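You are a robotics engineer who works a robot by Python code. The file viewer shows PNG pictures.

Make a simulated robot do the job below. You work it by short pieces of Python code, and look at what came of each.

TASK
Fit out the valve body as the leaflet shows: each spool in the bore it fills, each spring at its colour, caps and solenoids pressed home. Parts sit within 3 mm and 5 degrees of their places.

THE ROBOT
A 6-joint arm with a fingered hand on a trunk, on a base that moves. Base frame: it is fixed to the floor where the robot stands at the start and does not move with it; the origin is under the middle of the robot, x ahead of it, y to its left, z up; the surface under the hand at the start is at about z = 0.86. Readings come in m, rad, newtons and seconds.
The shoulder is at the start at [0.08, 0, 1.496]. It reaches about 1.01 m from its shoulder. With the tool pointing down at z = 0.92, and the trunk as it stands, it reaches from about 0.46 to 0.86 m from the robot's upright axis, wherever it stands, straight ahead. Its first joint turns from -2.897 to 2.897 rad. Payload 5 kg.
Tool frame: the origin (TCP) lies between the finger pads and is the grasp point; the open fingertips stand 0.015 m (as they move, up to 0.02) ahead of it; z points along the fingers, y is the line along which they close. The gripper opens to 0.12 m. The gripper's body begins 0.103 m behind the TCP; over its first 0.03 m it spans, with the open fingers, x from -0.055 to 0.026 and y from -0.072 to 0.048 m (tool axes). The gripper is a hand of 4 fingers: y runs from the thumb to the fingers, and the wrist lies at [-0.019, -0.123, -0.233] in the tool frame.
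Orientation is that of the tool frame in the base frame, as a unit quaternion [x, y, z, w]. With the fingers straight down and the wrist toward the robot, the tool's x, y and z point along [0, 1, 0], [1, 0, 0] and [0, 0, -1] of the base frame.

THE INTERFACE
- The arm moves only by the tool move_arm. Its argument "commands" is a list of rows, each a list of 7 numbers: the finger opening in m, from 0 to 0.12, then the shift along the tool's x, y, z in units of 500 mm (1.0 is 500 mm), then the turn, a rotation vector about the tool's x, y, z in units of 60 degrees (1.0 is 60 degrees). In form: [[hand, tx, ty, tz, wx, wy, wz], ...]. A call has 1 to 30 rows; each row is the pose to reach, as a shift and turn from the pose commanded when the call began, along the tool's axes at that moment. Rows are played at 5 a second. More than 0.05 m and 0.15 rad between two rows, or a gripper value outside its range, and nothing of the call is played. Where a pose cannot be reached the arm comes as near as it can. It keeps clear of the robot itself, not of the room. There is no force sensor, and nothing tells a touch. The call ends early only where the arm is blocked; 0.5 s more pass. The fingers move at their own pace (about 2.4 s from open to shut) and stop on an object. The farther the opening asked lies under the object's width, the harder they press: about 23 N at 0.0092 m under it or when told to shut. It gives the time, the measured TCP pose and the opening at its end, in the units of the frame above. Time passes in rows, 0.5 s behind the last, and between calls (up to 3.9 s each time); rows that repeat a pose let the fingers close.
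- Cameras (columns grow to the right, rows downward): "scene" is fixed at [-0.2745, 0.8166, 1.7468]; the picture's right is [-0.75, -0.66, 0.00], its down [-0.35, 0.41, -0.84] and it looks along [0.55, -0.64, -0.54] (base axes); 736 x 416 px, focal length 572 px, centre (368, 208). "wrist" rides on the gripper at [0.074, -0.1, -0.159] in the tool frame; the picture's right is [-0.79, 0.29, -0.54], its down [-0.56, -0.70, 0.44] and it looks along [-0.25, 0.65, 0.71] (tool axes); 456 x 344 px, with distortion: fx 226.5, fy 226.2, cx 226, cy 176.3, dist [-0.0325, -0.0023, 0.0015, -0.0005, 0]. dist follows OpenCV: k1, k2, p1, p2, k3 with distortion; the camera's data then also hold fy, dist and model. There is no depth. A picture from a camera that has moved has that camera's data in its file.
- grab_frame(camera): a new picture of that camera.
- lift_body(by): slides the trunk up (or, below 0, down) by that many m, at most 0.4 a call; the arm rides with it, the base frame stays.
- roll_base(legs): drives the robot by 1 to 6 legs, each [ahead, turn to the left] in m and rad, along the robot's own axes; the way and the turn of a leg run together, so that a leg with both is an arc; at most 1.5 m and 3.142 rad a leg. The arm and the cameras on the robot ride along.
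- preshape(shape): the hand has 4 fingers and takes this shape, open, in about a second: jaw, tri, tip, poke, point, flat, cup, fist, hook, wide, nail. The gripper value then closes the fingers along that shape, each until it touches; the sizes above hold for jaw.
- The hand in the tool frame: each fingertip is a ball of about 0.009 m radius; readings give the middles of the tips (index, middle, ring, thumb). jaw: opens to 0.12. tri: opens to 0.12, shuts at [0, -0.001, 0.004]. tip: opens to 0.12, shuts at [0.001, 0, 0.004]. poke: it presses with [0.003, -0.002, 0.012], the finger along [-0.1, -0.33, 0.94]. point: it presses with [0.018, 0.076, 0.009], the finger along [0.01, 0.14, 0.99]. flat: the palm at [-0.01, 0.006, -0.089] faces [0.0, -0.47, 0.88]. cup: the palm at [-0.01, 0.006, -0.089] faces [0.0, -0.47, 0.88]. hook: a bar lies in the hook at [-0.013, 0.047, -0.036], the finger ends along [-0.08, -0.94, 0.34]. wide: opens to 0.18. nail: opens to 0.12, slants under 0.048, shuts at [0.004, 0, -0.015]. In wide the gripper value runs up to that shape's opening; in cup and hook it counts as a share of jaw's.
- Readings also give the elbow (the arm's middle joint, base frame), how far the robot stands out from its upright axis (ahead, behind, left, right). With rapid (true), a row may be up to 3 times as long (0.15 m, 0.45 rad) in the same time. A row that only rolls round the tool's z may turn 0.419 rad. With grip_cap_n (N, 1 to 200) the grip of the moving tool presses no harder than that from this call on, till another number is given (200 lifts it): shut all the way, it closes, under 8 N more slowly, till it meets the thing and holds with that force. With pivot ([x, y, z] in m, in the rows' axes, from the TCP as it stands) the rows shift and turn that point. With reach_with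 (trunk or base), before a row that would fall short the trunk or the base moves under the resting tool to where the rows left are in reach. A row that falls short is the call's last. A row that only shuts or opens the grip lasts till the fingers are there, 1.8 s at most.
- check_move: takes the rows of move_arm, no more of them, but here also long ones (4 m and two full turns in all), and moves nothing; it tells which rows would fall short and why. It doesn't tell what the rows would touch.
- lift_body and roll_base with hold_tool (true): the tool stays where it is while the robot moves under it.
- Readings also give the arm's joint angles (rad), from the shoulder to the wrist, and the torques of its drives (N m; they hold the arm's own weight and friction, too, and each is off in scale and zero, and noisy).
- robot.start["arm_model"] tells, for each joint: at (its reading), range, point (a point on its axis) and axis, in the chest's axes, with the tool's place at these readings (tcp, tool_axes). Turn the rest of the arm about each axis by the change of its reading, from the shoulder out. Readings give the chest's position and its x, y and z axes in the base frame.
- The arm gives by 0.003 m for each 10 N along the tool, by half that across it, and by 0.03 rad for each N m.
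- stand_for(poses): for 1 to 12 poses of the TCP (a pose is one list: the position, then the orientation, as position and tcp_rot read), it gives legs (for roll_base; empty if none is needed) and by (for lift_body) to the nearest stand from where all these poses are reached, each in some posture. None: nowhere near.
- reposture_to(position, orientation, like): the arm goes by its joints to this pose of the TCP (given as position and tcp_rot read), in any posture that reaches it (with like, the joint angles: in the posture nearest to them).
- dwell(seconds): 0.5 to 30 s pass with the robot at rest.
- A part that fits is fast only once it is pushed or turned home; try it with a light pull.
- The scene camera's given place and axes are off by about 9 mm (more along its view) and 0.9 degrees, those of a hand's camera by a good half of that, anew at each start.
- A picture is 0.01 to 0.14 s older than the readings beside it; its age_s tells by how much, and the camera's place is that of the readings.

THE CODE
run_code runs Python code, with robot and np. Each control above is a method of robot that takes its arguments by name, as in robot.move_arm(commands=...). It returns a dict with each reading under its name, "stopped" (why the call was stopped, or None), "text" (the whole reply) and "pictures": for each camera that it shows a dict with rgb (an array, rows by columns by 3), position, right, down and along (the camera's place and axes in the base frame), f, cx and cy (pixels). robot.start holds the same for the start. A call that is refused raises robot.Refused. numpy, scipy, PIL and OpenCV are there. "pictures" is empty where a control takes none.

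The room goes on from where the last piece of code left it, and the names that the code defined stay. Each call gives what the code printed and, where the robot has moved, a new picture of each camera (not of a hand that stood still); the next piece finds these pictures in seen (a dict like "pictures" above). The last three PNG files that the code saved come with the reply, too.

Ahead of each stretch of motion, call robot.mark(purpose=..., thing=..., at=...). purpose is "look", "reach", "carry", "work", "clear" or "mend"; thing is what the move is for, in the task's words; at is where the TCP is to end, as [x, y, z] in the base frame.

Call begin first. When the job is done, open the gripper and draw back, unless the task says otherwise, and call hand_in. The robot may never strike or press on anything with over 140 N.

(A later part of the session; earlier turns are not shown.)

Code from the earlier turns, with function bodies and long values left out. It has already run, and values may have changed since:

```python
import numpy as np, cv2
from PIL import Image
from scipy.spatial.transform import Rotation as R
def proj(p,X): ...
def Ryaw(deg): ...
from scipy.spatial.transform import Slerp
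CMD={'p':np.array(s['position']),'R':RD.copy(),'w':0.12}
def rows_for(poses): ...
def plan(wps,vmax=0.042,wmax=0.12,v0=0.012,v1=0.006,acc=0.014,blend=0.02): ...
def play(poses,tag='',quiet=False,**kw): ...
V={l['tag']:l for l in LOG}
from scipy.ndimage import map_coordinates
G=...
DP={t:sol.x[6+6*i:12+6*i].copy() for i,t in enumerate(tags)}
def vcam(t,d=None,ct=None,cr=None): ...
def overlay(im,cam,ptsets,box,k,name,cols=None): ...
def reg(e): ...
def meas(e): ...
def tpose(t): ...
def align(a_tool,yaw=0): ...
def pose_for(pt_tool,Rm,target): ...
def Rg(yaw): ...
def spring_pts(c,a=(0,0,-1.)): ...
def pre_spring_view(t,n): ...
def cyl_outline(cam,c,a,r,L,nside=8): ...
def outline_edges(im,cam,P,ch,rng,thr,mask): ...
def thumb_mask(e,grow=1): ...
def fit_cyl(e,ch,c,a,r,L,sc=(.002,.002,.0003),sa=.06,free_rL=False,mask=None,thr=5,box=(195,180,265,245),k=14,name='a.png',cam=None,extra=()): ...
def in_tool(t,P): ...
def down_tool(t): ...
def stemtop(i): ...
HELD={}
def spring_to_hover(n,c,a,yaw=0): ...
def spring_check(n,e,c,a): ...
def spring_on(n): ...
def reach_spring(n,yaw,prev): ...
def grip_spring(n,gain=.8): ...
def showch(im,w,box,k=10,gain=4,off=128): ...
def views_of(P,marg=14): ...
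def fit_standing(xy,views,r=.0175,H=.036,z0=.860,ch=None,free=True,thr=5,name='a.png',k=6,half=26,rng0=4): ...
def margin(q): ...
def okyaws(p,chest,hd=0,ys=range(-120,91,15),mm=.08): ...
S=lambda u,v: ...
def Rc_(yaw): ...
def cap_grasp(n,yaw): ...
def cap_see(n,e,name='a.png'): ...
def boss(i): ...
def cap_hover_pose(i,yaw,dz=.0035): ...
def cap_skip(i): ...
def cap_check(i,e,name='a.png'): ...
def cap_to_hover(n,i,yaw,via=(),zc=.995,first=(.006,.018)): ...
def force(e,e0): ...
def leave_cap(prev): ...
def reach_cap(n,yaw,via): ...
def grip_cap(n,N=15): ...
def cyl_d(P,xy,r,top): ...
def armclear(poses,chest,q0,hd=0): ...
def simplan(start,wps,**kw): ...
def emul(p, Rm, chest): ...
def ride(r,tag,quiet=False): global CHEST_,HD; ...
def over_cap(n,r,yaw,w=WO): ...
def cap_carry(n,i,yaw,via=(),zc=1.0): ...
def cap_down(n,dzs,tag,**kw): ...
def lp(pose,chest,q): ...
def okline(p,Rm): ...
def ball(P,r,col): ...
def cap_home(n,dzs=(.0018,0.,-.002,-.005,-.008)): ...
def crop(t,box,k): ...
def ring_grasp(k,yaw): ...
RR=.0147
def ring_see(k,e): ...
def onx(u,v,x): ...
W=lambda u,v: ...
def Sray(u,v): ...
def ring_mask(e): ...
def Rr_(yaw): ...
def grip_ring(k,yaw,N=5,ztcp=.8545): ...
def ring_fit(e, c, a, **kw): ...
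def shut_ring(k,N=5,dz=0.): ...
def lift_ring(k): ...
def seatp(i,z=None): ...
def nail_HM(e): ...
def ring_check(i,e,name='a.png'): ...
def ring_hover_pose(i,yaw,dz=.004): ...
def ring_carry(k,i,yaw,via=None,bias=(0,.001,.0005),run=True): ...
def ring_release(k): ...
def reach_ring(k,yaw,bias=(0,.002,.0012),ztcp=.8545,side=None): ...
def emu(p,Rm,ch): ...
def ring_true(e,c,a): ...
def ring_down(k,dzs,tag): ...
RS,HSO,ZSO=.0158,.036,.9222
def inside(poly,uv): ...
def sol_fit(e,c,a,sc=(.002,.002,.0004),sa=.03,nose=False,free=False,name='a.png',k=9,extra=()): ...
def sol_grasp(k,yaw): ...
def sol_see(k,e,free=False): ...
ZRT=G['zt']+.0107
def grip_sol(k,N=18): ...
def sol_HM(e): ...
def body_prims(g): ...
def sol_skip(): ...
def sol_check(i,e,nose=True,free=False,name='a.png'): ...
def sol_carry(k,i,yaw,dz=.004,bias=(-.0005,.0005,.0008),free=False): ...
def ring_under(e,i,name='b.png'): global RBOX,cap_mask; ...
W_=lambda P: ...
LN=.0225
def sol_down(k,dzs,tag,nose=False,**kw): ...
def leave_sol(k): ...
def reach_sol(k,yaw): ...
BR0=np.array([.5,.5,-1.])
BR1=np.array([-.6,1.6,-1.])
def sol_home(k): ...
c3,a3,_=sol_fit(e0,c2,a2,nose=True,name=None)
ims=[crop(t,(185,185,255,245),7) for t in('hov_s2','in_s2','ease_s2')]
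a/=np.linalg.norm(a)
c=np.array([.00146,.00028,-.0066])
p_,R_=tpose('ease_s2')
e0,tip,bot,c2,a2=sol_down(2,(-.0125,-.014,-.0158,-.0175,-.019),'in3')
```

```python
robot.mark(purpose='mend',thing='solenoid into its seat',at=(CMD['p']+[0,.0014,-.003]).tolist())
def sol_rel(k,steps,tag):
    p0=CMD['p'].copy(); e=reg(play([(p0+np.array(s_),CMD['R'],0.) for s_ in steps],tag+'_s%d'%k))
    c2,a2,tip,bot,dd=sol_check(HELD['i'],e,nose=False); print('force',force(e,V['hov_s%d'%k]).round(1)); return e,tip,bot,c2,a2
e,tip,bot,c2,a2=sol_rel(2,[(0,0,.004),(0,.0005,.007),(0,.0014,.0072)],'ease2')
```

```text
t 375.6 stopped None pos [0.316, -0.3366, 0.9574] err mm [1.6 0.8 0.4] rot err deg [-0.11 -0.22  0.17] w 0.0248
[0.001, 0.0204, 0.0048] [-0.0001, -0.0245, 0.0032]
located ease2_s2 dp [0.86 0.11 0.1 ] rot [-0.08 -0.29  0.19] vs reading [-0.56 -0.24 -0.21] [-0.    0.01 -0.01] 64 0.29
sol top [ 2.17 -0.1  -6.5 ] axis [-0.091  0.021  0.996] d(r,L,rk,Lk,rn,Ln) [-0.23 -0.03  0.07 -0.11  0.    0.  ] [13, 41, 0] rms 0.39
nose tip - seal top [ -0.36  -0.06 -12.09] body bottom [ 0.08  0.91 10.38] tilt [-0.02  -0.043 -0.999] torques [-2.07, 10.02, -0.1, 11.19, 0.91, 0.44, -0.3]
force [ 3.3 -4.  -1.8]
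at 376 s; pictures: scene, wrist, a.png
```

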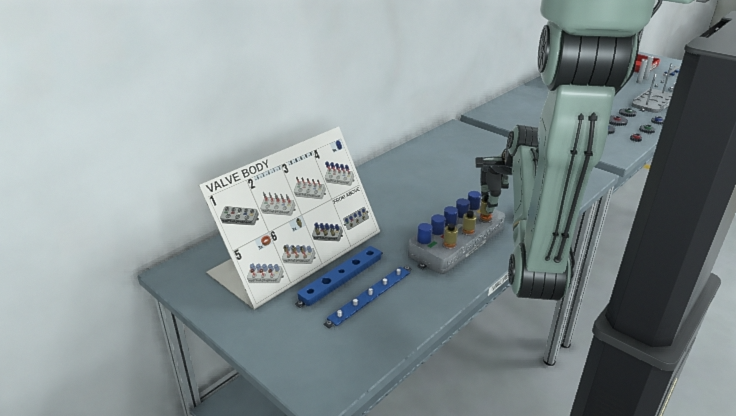

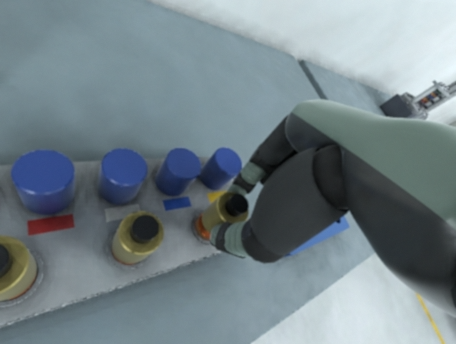

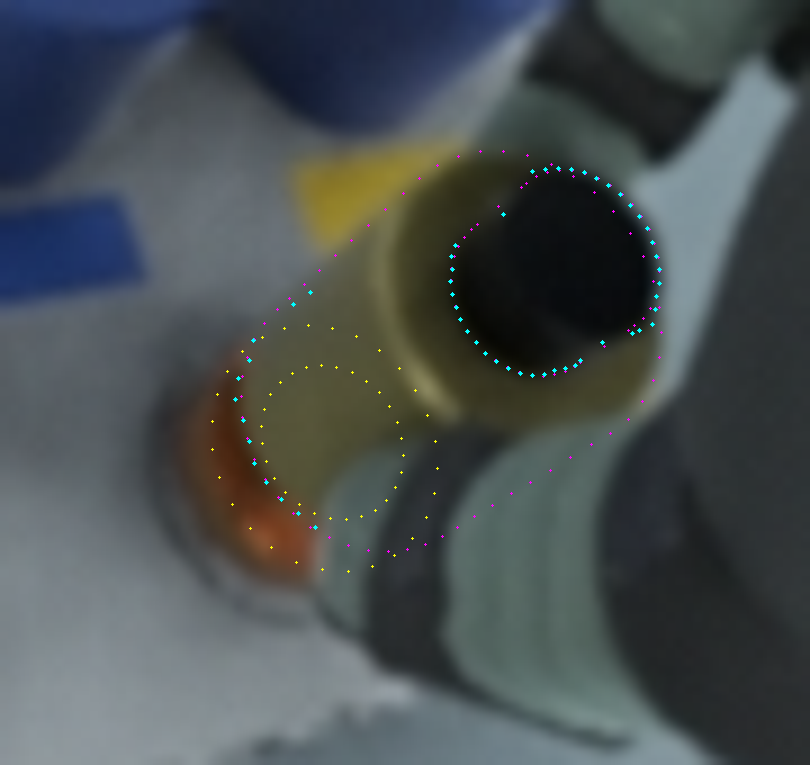

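```python
robot.mark(purpose='carry',thing='solenoid into its seat',at=(CMD['p']-[0,0,.011]).tolist())
e,tip,bot,c2,a2=sol_rel(2,[(0,0,-.0015),(0,0,-.003),(0,0,-.0045),(0,0,-.0062)],'in4')
```

```text
t 376.9 stopped None pos [0.3157, -0.3371, 0.9544] err mm [1.3 0.3 3.6] rot err deg [-0.47 -0.25  0.27] w 0.0246
[0.001, 0.0204, 0.0048] [-0.0001, -0.0245, 0.0032]
located in4_s2 dp [1.02 0.18 3.72] rot [-0.3  -0.29  0.24] vs reading [ 0.71  0.24 -0.12] [-0.01 -0.01  0.01] 62 0.25
sol top [ 2.09  0.44 -6.58] axis [-0.093  0.04   0.995] d(r,L,rk,Lk,rn,Ln) [ 0.   -0.05  0.11 -0.17  0.    0.  ] [10, 40, 0] rms 0.4
nose tip - seal top [  0.79  -1.51 -14.56] body bottom [ 0.97 -0.11  7.89] tilt [-0.008 -0.062 -0.998] torques [-1.49, 8.25, -0.11, 8.22, 0.83, -0.3, -0.45]
force [ 2.5 -2.   5.2]
at 377 s; pictures: scene, wrist, a.png
```

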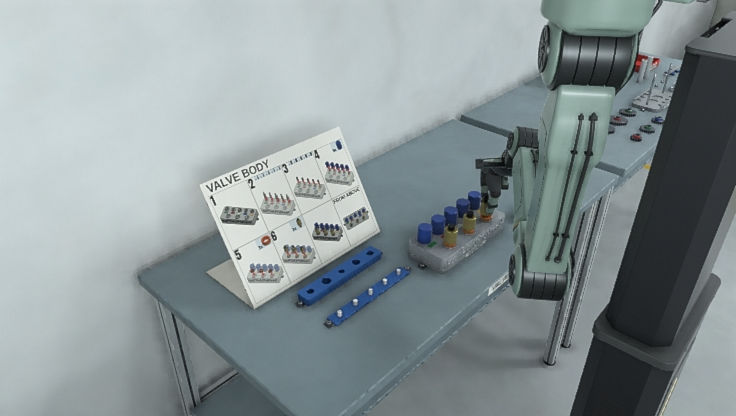

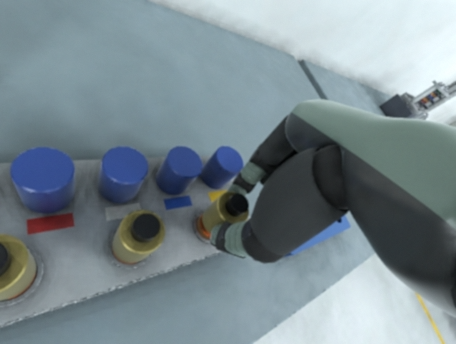

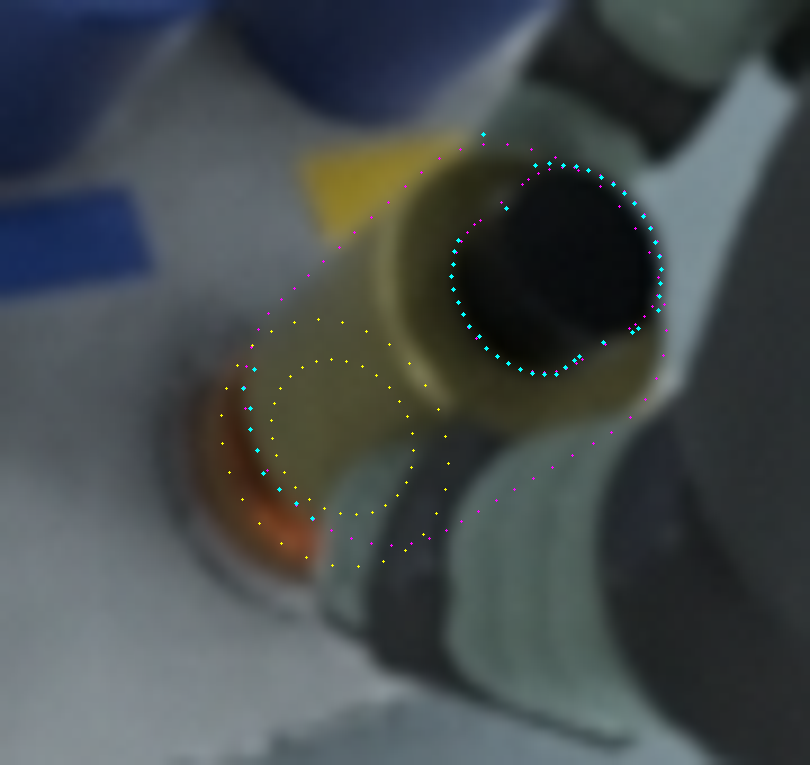

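```python
def enh(t,i,box=(183,205,228,248),k=11,g=2.2):
    im=V[t]['pictures']['wrist']['rgb'].astype(float); im=np.clip(255*(im/255*g)**.9,0,255).astype(np.uint8); cam=vcam(t)
    th=np.linspace(0,2*np.pi,60,endpoint=False); U=np.c_[np.cos(th),np.sin(th),0*th]
    I=overlay(im,cam,[seatp(i,G['zt'])+U*G['rs'],seatp(i,G['zs'])+U*RR,seatp(i,ZRT-.002)+U*RR],box,k,None,cols=[(255,0,255),(0,255,255),(255,255,0)])
    cv2.putText(I,t,(5,20),0,.7,(255,255,255),2); return I
Image.fromarray(np.vstack([np.hstack([enh('in_s0',0),enh('in_s1',1),enh('hov_s1',1)]),np.hstack([enh('in_s2',2),enh('in4_s2',2),enh('hov_s2',2)])])).save('a.png')
for t in('pre_s0','grip_s0','pull_s0','hov_s0'):
    if t not in DP: DP[t]=meas(V[t])[0]
Image.fromarray(np.hstack([enh('pre_s0',2,(0,155,60,225),9,1.3),enh('pull_s0',2,(298,268,348,322),11,1.3)[:594].repeat(1,0) if False else np.pad(enh('pull_s0',2,(298,268,348,322),11,1.3),((0,36),(0,0),(0,0)))])).save('b.png')
```

```text
at 377 s; pictures: a.png, b.png
```

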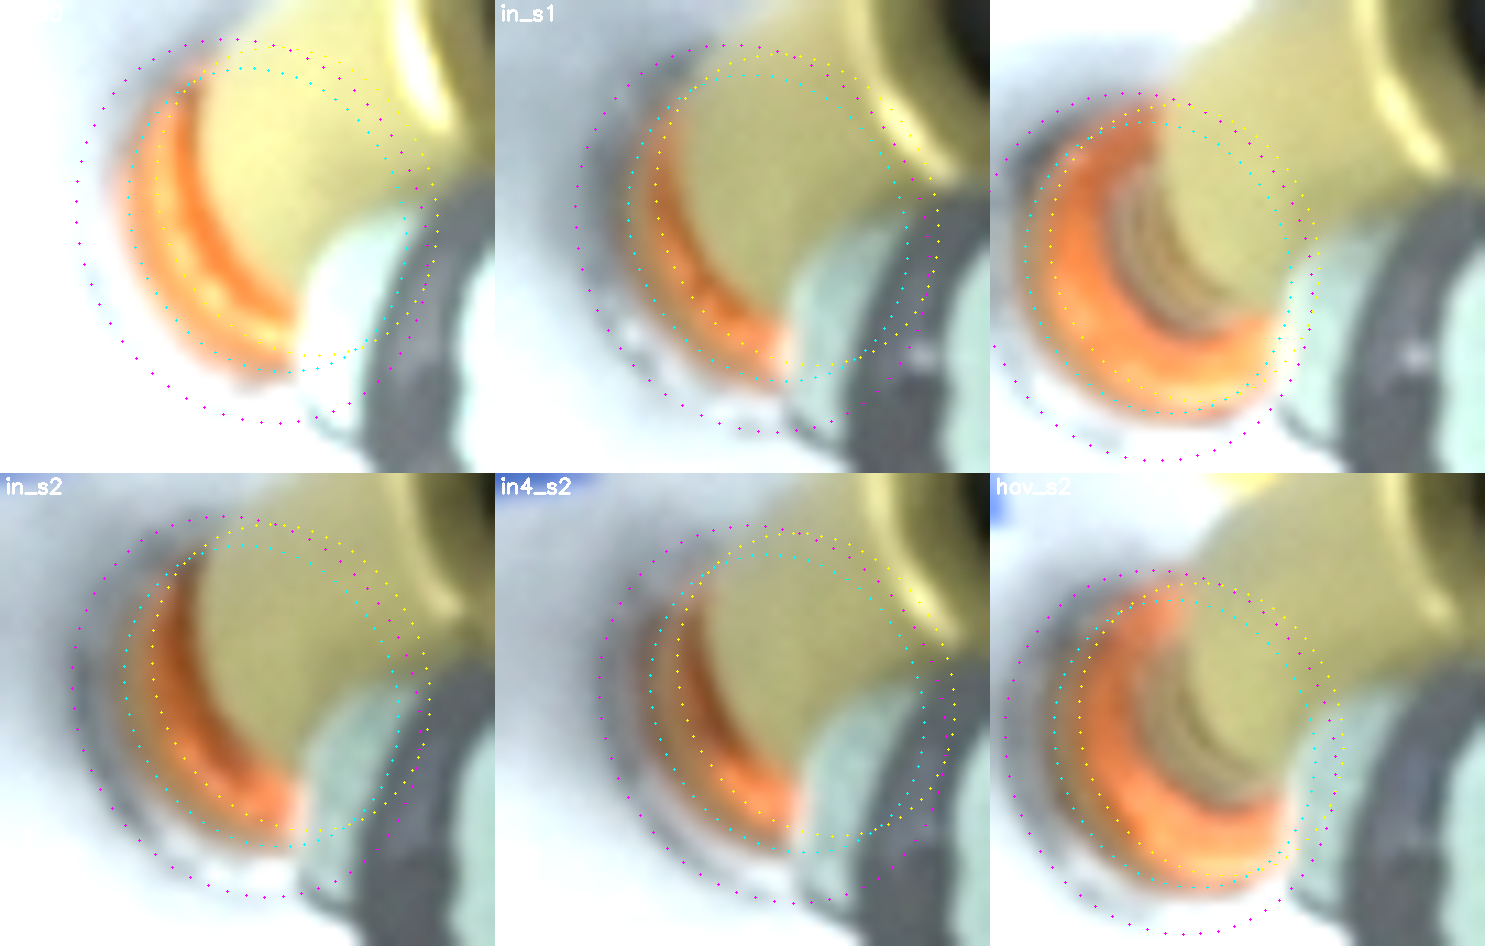

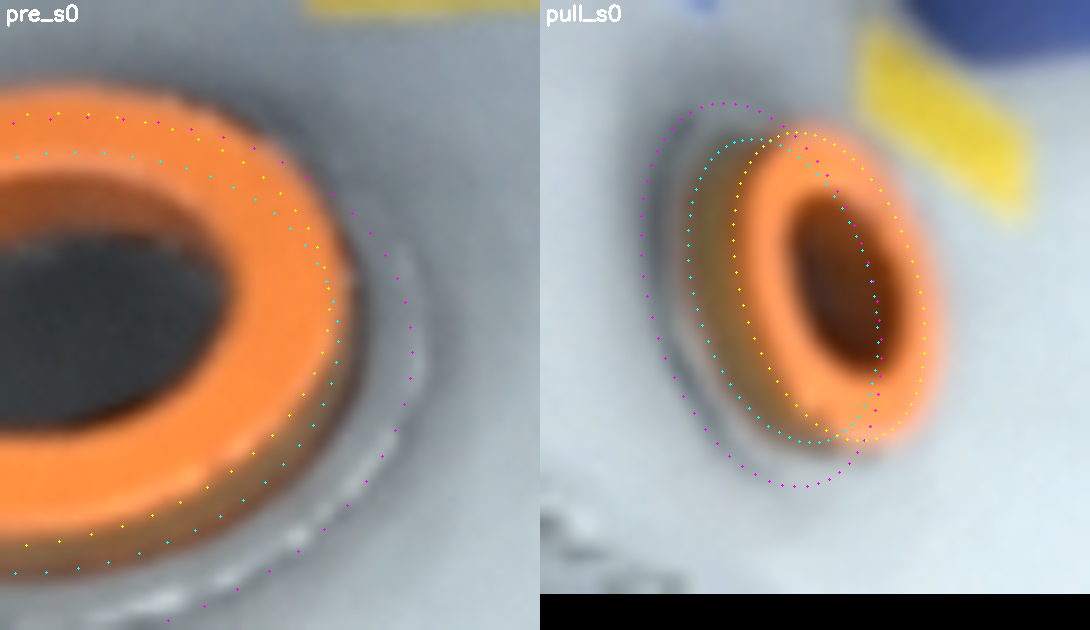

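```python
def prof(t,i,z,r0,angs,rs):
    im=V[t]['pictures']['wrist']['rgb'].astype(float); cam=vcam(t); p_,R_=tpose(t); out=[]
    for r_ in rs:
        U=np.c_[np.cos(angs),np.sin(angs),0*angs]@R_.T; U[:,2]=0; q=proj(cam,seatp(i,z)+U*(r0+r_))
        out.append([map_coordinates(im[...,c_],[q[:,1]-.5,q[:,0]-.5],order=3).mean() for c_ in range(3)])
    return np.array(out)
def cross(rs,y):
    g=np.gradient(y); k=np.argmax(g[3:-3])+3; w=np.clip(g[max(k-8,0):k+9]-.3*g[k],0,None); return (rs[max(k-8,0):k+9]*w).sum()/w.sum()
rs=np.arange(-.004,.00401,.0002)
cz={'s0':-.00813,'s1':-.0075,'s2':-.00666}
print('tag gap | sol edge (R-G, -G) and seal edge, for arcs at tool angles -15, -50 deg')
for t,i in[('rel_s0',0),('rel_s1',1),('pull_s0',0),('pull_s1',1),('in_s0',0),('in_s1',1),('in_s2',2),('in2_s2',2),('ease_s2',2),('in3_s2',2),('ease2_s2',2),('in4_s2',2)]:
    p_,R_=tpose(t); lag=DP[t][2]-.0005 if t in('in_s2','in2_s2','in3_s2','in4_s2') else 0
    gap=0 if t[:3] in('rel','pul') else (p_+R_@[.001,0,cz[t[-2:]]+HSO])[2]-ZRT+.2*lag
    row=[]
    for a0 in(5,-20,-45):
        an=np.radians(np.linspace(a0-12,a0+12,9)); P=prof(t,i,ZRT+gap,RS,an,rs); Q=prof(t,i,G['zs'],RR+.001,an,rs)
        s1_=cross(rs,P[:,0]-P[:,1]); s2_=cross(rs,-P[:,1]); q_=cross(rs,Q[:,2]-Q[:,0])
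        row.append('%5.2f %5.2f | %5.2f'%(s1_*1000,s2_*1000,q_*1000))
    print('%-9s %5.2f  '%(t,gap*1000),'   '.join(row))
```

```text
tag gap | sol edge (R-G, -G) and seal edge, for arcs at tool angles -15, -50 deg
rel_s0     0.00   -2.02  0.05 | -0.50   -1.76  0.50 | -0.21   -1.76  0.49 | -0.02
rel_s1     0.00   -1.99 -0.02 | -0.68   -1.79  2.08 | -0.09   -1.60 -0.90 |  0.11
pull_s0    0.00   -1.91  0.28 | -0.33   -1.47  0.59 |  0.16   -1.80  0.54 |  0.35
pull_s1    0.00   -2.74  0.04 | -0.73   -1.53 -1.10 | -0.37   -1.63 -0.70 | -0.28
in_s0      6.61   -1.41 -0.82 | -1.21   -1.01 -1.19 | -0.25   -1.35 -1.48 |  0.10
in_s1      5.14   -1.56  0.83 | -1.15   -0.43  0.13 | -2.36   -0.08 -0.32 | -0.25
in_s2      7.97   -1.68 -0.78 | -1.48   -0.57 -0.72 | -2.42   -0.43 -0.76 | -0.11
in2_s2     7.69   -1.56 -0.63 | -1.50   -0.36 -0.26 | -1.04   -0.25 -0.45 |  0.15
ease_s2    9.70   -1.44 -1.05 | -2.14   -0.41 -0.30 | -3.03   -0.04 -0.41 | -0.02
in3_s2     7.88   -1.95 -0.64 | -1.33   -0.87 -0.49 | -1.43   -0.44 -0.72 | -0.49
ease2_s2  10.49   -0.28 -2.93 | -1.63    0.43  0.99 |  0.12    1.18  0.90 |  0.09
in4_s2     8.54   -1.70  0.73 | -1.31    0.26  0.71 | -0.59    0.88  0.78 |  0.14
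at 377 s; pictures: none, as the robot has not moved
```

```python
def edge_read(t,i=2,lag=0):
    p_,R_=tpose(t); gap=(p_+R_@[.001,0,cz['s2']+HSO])[2]-ZRT+.2*lag; o=[]
    for a0 in(5,-20,-45):
        an=np.radians(np.linspace(a0-12,a0+12,9)); P=prof(t,i,ZRT+gap,RS,an,rs); o.append(round(cross(rs,P[:,0]-P[:,1])*1000,2))
    print(t,'gap',round(gap*1000,1),'edge',o,'(centred: about -1.7, -1.2, -1.2)'); return o
robot.mark(purpose='mend',thing='solenoid into its seat',at=(CMD['p']+[0,-.002,-.005]).tolist())
e,tip,bot,c2,a2=sol_rel(2,[(0,0,.004),(0,-.0006,.006),(0,-.0021,.006)],'ease3'); edge_read('ease3_s2')
p_,R_=tpose('ease3_s2'); print('top',((p_+R_@c2-seatp(2,ZRT))*1000).round(2))
```

```text
t 378.0 stopped None pos [0.315, -0.3386, 0.9575] err mm [0.6 0.9 0.7] rot err deg [0.12 0.12 0.29] w 0.0242
[0.0012, 0.0208, 0.0042] [-0.0001, -0.0245, 0.0032]
located ease3_s2 dp [0.3  0.63 0.38] rot [0.16 0.03 0.26] vs reading [0.15 0.14 0.13] [ 0.01 -0.   -0.  ] 67 0.26
sol top [ 1.44  0.21 -6.56] axis [-0.039 -0.001  0.999] d(r,L,rk,Lk,rn,Ln) [-0.07  0.01  0.07 -0.25  0.    0.  ] [13, 40, 0] rms 0.33
nose tip - seal top [ -0.3    0.89 -12.05] body bottom [-0.2   0.6  10.45] tilt [-0.004  0.013 -1.   ] torques [-1.79, 12.34, -0.1, 11.24, 0.79, 1.34, -0.28]
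force [ 0.3  0.3 -0.5]
ease3_s2 gap 10.6 edge [np.float64(-0.67), np.float64(0.78), np.float64(1.31)] (centred: about -1.7, -1.2, -1.2)
top [-0.04  0.14 46.45]
at 378 s; pictures: scene, wrist, a.png
```

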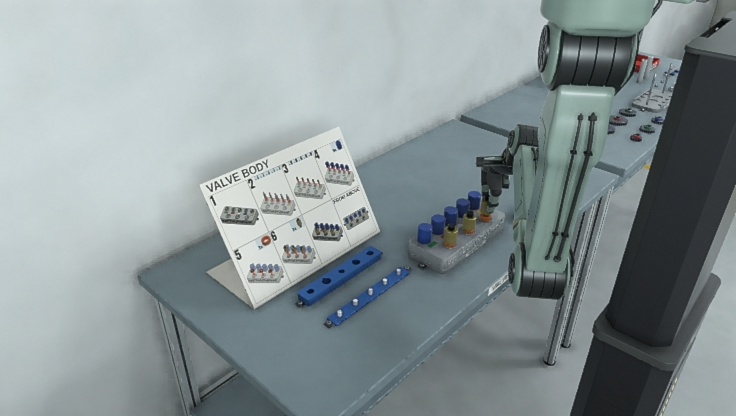

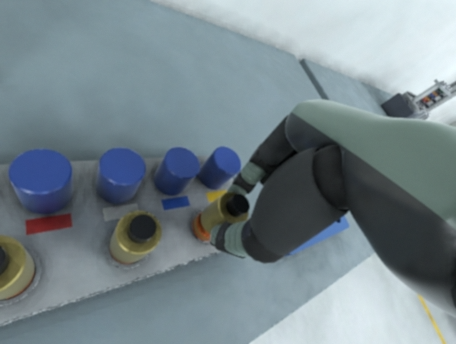

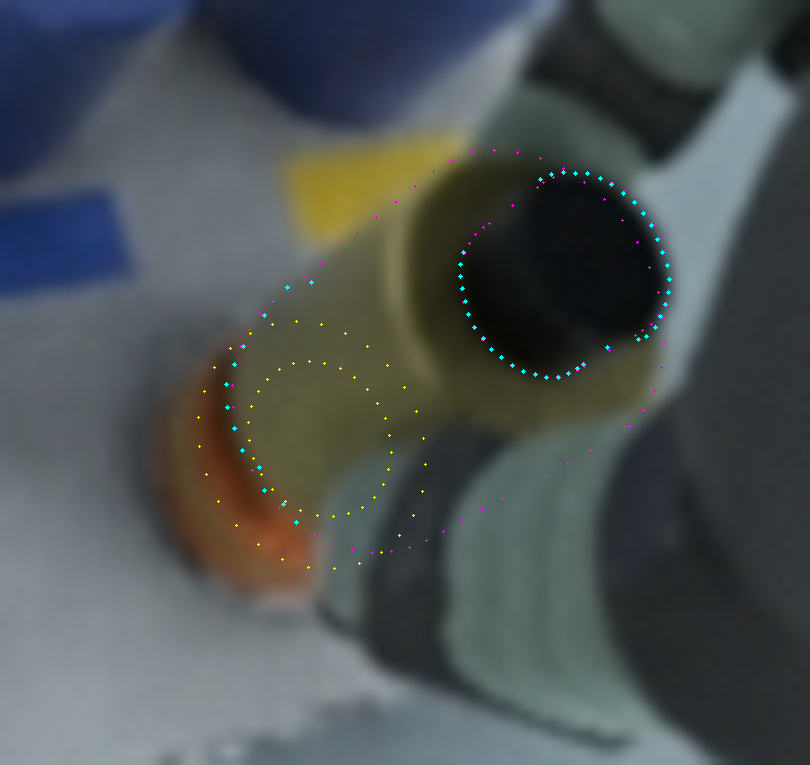

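```python
Image.fromarray(np.hstack([enh('ease2_s2',2,g=1.8),enh('in4_s2',2,g=1.8),enh('ease3_s2',2,g=1.8)])).save('a.png')
Image.fromarray(np.hstack([cv2.resize(V[t]['pictures']['scene']['rgb'][198:228,472:502],None,fx=16,fy=16,interpolation=cv2.INTER_CUBIC) for t in('pre_s2','ease2_s2','ease3_s2')])).save('c.png')
```

```text
at 378 s; pictures: a.png, c.png
```

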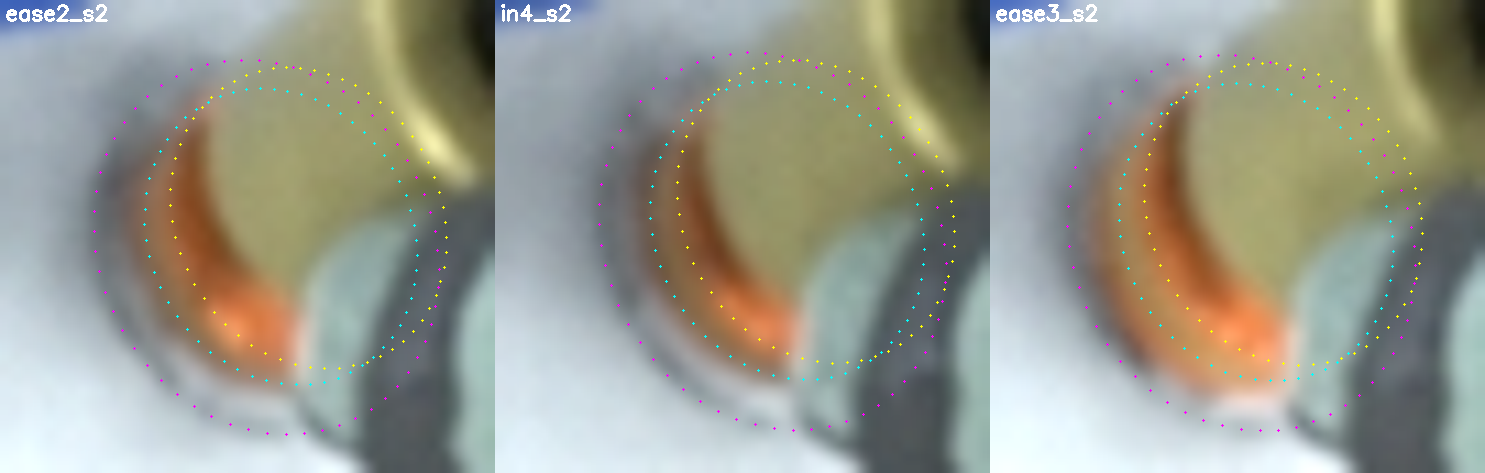

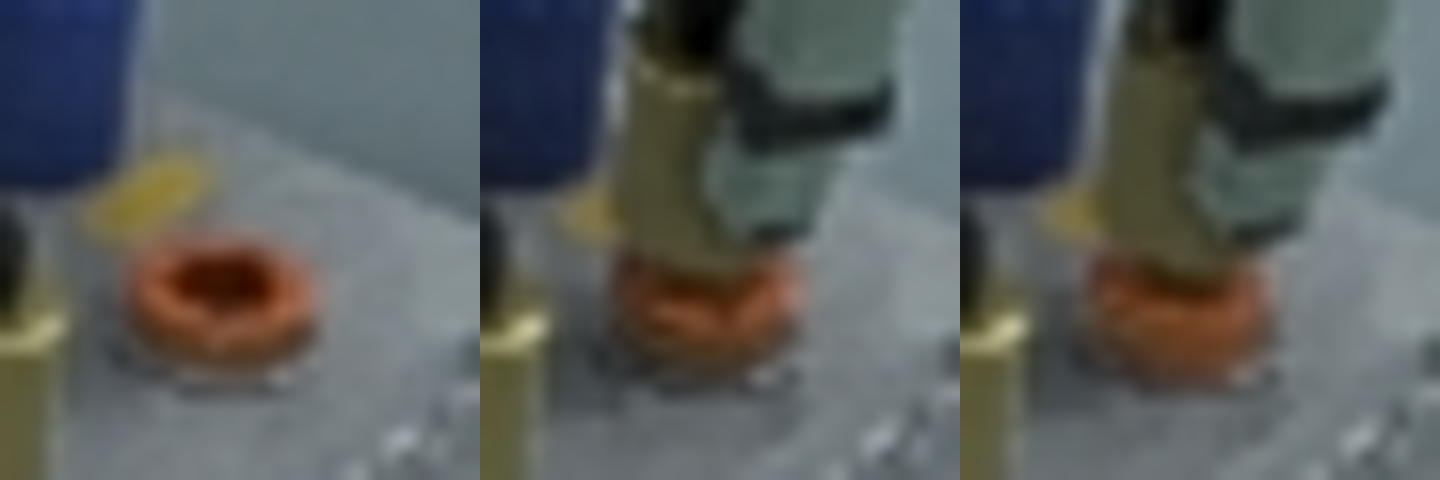

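```python
a=np.array([-.019,-.030,1]); a/=np.linalg.norm(a); c=np.array([.00144,.00021,-.00656]); HELD.update(c=c,a=a)
Rm=align(a,-45); tgt=pose_for(c+a*(HSO+.018),Rm,seatp(2,ZRT+.0105-.018)+[0,-.0004,0])-DP['ease3_s2'][:3]
print('hand moves',((tgt-CMD['p'])*1000).round(2),np.degrees(R.from_matrix(Rm@CMD['R'].T).as_rotvec()).round(2))
robot.mark(purpose='mend',thing='seal and solenoid into their seat',at=tgt.tolist())
sl=Slerp([0,1],R.from_matrix([CMD['R'],Rm])); p0=CMD['p'].copy()
e=reg(play([(p0+(tgt-p0)*s_,sl(s_).as_matrix(),0.) for s_ in(.35,.7,1.)],'lev_s2'))
c2,a2,tip,bot,dd=sol_check(2,e,nose=False,name=None); edge_read('lev_s2'); p_,R_=tpose('lev_s2'); print('top',((p_+R_@c2-seatp(2,ZRT))*1000).round(2))
def look_seat(ts):
    Image.fromarray(np.hstack([enh(t,2,g=1.8) for t in ts])).save('a.png')
    Image.fromarray(np.hstack([cv2.resize(V[t]['pictures']['scene']['rgb'][198:228,472:502],None,fx=16,fy=16,interpolation=cv2.INTER_CUBIC) for t in ts])).save('c.png')
look_seat(['ease_s2','ease3_s2','lev_s2'])
```

```text
hand moves [ 0.11 -0.85  0.08] [-2.59 -0.57 -0.04]
t 379.0 stopped None pos [0.3152, -0.3391, 0.9572] err mm [0.7 1.3 0.3] rot err deg [-0.11  0.02  0.43] w 0.0242
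[0.0012, 0.0208, 0.0042] [-0.0001, -0.0245, 0.0032]
located lev_s2 dp [0.31 0.74 0.23] rot [-0.13 -0.02  0.4 ] vs reading [ 0.12 -0.07 -0.69] [-0.01  0.01  0.01] 69 0.29
sol top [ 1.48  0.13 -6.52] axis [-0.039 -0.007  0.999] d(r,L,rk,Lk,rn,Ln) [-0.02 -0.05  0.02 -0.14  0.    0.  ] [17, 43, 0] rms 0.36
nose tip - seal top [  0.12  -2.07 -12.18] body bottom [ 0.06 -1.35 10.31] tilt [ 0.003 -0.032 -0.999] torques [-1.57, 11.16, 0.14, 11.97, 0.73, 1.47, -0.28]
lev_s2 gap 10.4 edge [np.float64(-1.35), np.float64(-0.92), np.float64(-0.04)] (centred: about -1.7, -1.2, -1.2)
top [-0.04 -0.19 46.29]
at 379 s; pictures: scene, wrist, a.png, c.png
```

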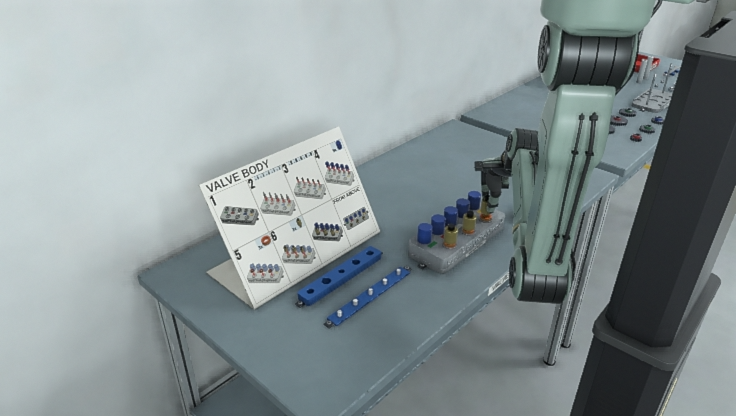

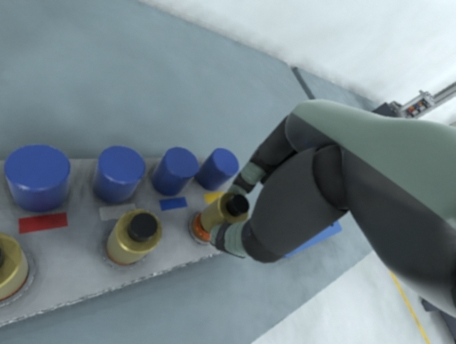

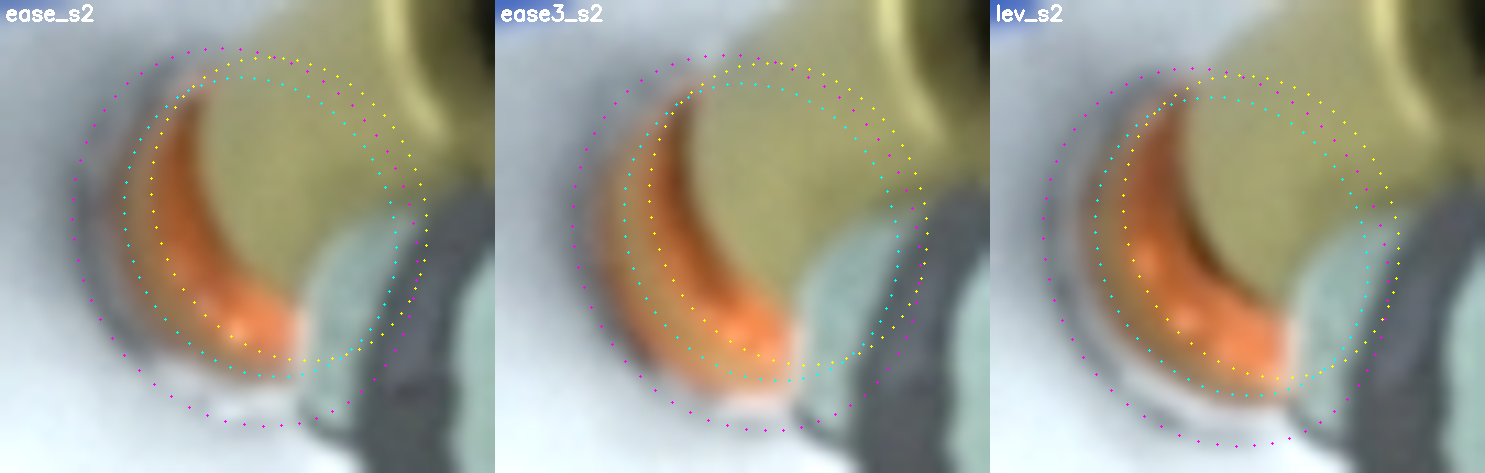

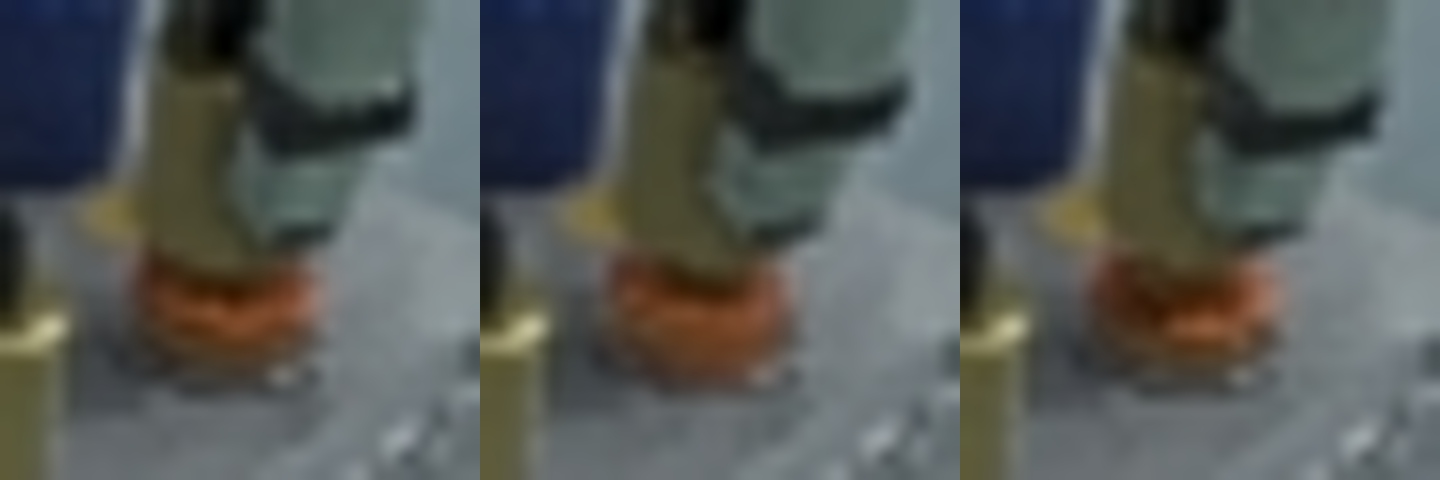

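```python
robot.mark(purpose='carry',thing='solenoid into its seat',at=(CMD['p']-[0,0,.011]).tolist())
e,tip,bot,c2,a2=sol_rel(2,[(0,0,-.0015),(0,0,-.003),(0,0,-.0045),(0,0,-.006)],'in5'); look_seat(['in_s2','lev_s2','in5_s2'])
```

```text
t 380.1 stopped None pos [0.3161, -0.3397, 0.9508] err mm [ 1.6  0.7 -0.1] rot err deg [-0.    0.07  0.28] w 0.0242
[0.0012, 0.0208, 0.0042] [-0.0001, -0.0245, 0.0032]
located in5_s2 dp [ 0.39  0.71 -0.1 ] rot [-0.03  0.05  0.37] vs reading [ 0.08 -0.02 -0.25] [-0.01  0.    0.01] 68 0.25
sol top [ 1.42  0.26 -6.47] axis [-0.033  0.001  0.999] d(r,L,rk,Lk,rn,Ln) [-0.14 -0.06  0.03 -0.19  0.    0.  ] [13, 42, 0] rms 0.29
nose tip - seal top [  0.77  -2.24 -18.54] body bottom [ 0.51 -1.52  3.95] tilt [ 0.011 -0.032 -0.999] torques [-1.47, 11.31, -0.23, 11.79, 0.79, 1.72, -0.36]
force [ 2.5 -1.3 -2.1]
at 380 s; pictures: scene, wrist, a.png, c.png
```

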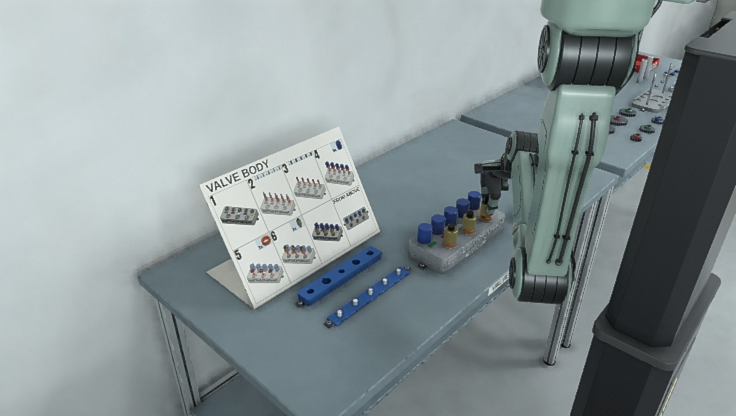

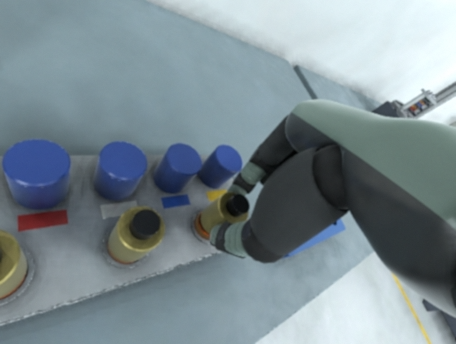

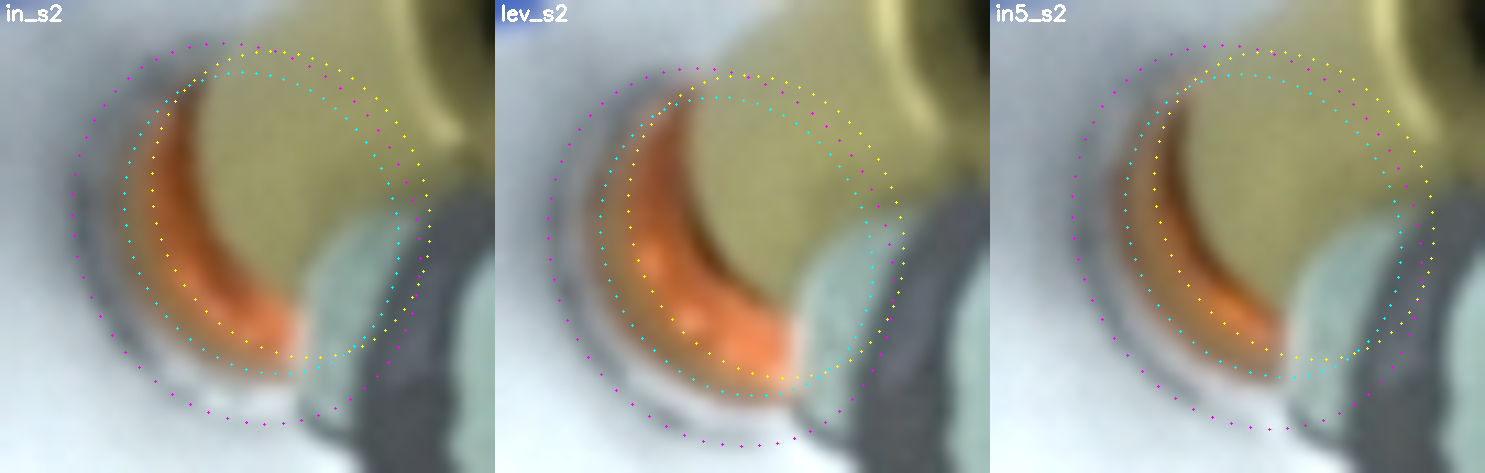

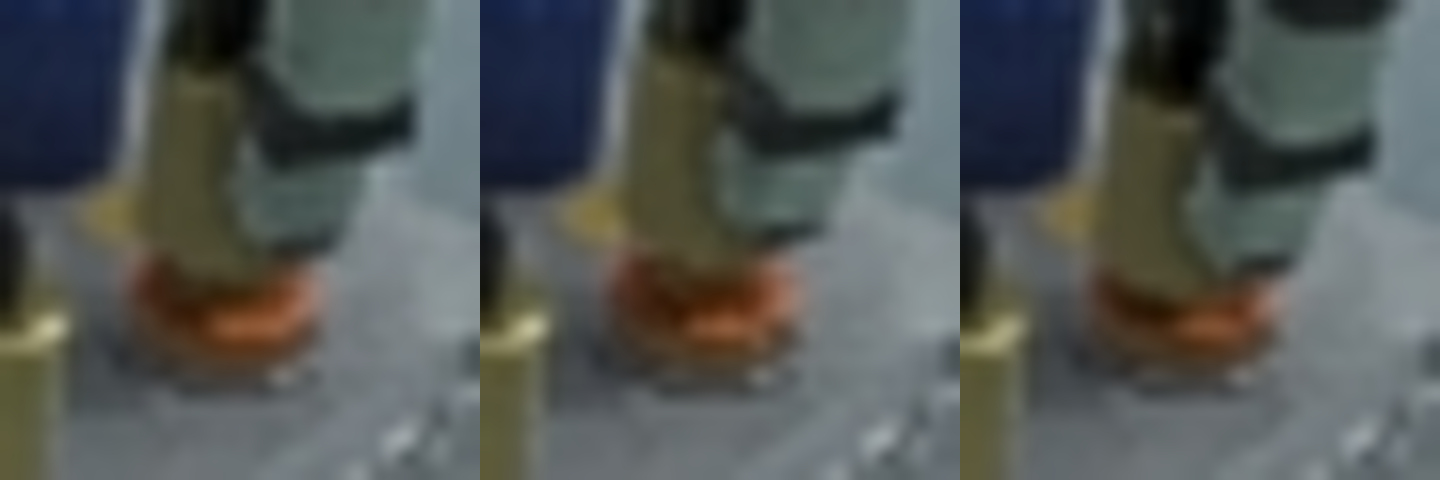

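```python
robot.mark(purpose='work',thing='press the solenoid home',at=(CMD['p']-[0,0,.005]).tolist())
e,tip,bot,c2,a2=sol_rel(2,[(0,0,-.003),(0,0,-.006),(0,0,-.0095),(0,0,-.0125),(0,0,-.0147)],'press'); print('vs before',force(e,V['in5_s2']).round(1))
e,tip,bot,c2,a2=sol_rel(2,[(0,0,.005),(0,0,.0095),(0,0,.0133)],'pull'); print('vs before',force(e,V['in5_s2']).round(1))
```

```text
t 381.4 stopped None pos [0.3158, -0.3398, 0.9421] err mm [1.3 0.6 5.9] rot err deg [-0.49 -0.26  0.28] w 0.0252
[0.0008, 0.0204, 0.0052] [-0.0001, -0.0245, 0.0032]
located press_s2 dp [ 0.53 -0.27  6.89] rot [-0.42 -0.26  0.28] vs reading [-0.13 -0.24  0.08] [-0.    0.   -0.01] 67 0.27
sol top [ 0.41  2.15 -6.58] axis [-0.044 -0.034  0.998] d(r,L,rk,Lk,rn,Ln) [-0.04 -0.05  0.17 -0.37  0.    0.  ] [10, 37, 0] rms 0.36
nose tip - seal top [ -0.06  -4.64 -26.1 ] body bottom [ 0.29 -4.14 -3.61] tilt [-0.015 -0.022 -1.   ] torques [-2.84, 5.57, -0.11, 5.99, 0.55, -0.24, -0.41]
force [ 0.7 -3.1 10.4]
vs before [-1.9 -1.8 12.6]
t 382.1 stopped None pos [0.3146, -0.3401, 0.9451] err mm [ 0.1  0.3 -4.4] rot err deg [0.06 0.21 0.28] w 0.0246
[0.0008, 0.0204, 0.0052] [0.0004, -0.0232, 0.0029]
located pull_s2 dp [ 0.36 -0.01 -4.65] rot [0.   0.23 0.29] vs reading [ 0.54 -0.13 -0.48] [-0.01  0.    0.01] 68 0.27
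sol top [ 0.98  1.39 -6.48] axis [-0.035 -0.015  0.999] d(r,L,rk,Lk,rn,Ln) [-0.16 -0.07 -0.02 -0.36  0.    0.  ] [10, 42, 0] rms 0.38
nose tip - seal top [  0.32  -3.48 -24.48] body bottom [ 0.42 -2.99 -1.98] tilt [-0.005 -0.022 -1.   ] torques [-2.72, 13.37, 0.01, 15.82, 1.63, 1.73, -0.07]
force [  3.6  -6.4 -12.5]
vs before [  1.1  -5.1 -10.4]
at 382 s; pictures: scene, wrist, a.png
```

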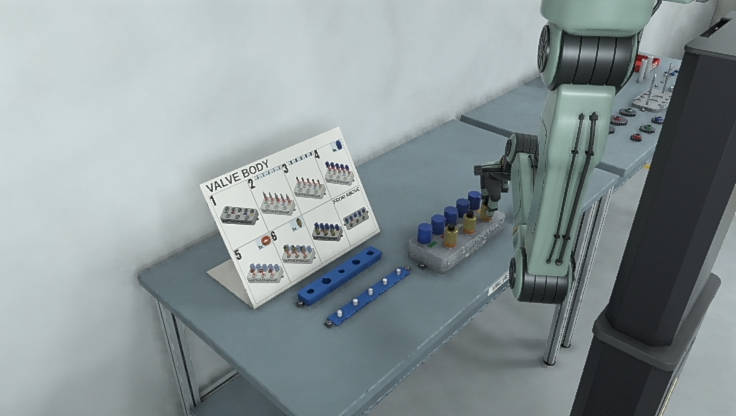

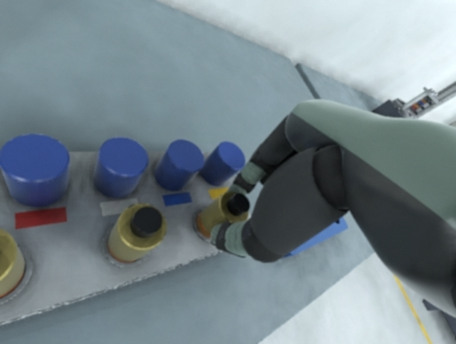

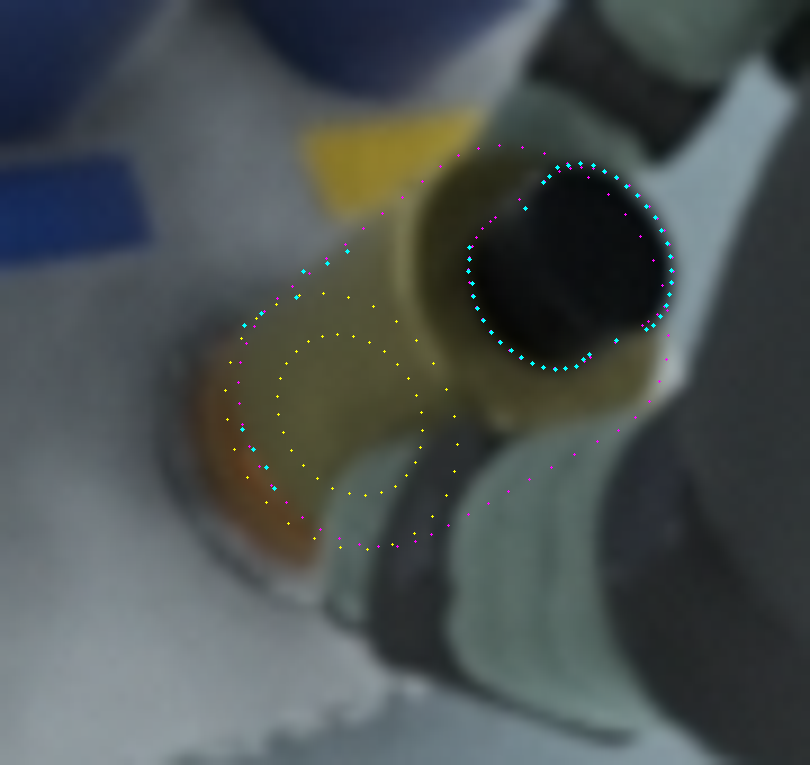

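```python
leave_sol(2); p0=CMD['p'].copy(); end=np.array([.36,-.45,1.06])
robot.mark(purpose='clear',thing='valve body',at=end.tolist())
ps=plan([(np.r_[p0[:2],.995],CMD['R'],.05),(end,Ryaw(-45),.09)],blend=.02,v1=.008)
t=robot.check_move(commands=rows_for(ps))['text'].split('\n')[0]; print(t)
if 'every row' in t:
    e=reg(play(ps,'end')); DP['end']=meas(e)[0]
    Image.fromarray(cv2.resize(e['pictures']['scene']['rgb'][180:280,400:515],None,fx=10,fy=10,interpolation=cv2.INTER_CUBIC)).save('a.png')
    Image.fromarray(cv2.resize(e['pictures']['wrist']['rgb'],None,fx=3,fy=3,interpolation=cv2.INTER_CUBIC)).save('b.png')
```

```text
located rel_s2 dp [0.87 1.26 0.48] rot [-0.12  0.04  0.39] vs reading [ 0.95 -0.36  0.13] [-0.01 -0.01 -0.03] 67 0.21
sol top [ 0.84  0.37 -3.06] axis [-0.037 -0.005  0.999] d(r,L,rk,Lk,rn,Ln) [-0.34 -0.11 -0.08 -0.43  0.    0.  ] [22, 45, 0] rms 0.33
released solenoid: off its place (mm) [ 0.37 -0.32 -0.3 ] axis [ 0.005 -0.033 -0.999]
every row is in reach
t 385.7 stopped None pos [0.3614, -0.4486, 1.0603] err mm [1.4 1.4 0.3] rot err deg [0.11 0.04 0.43] w 0.0835
at 386 s; pictures: scene, wrist, c.png, a.png, b.png
```

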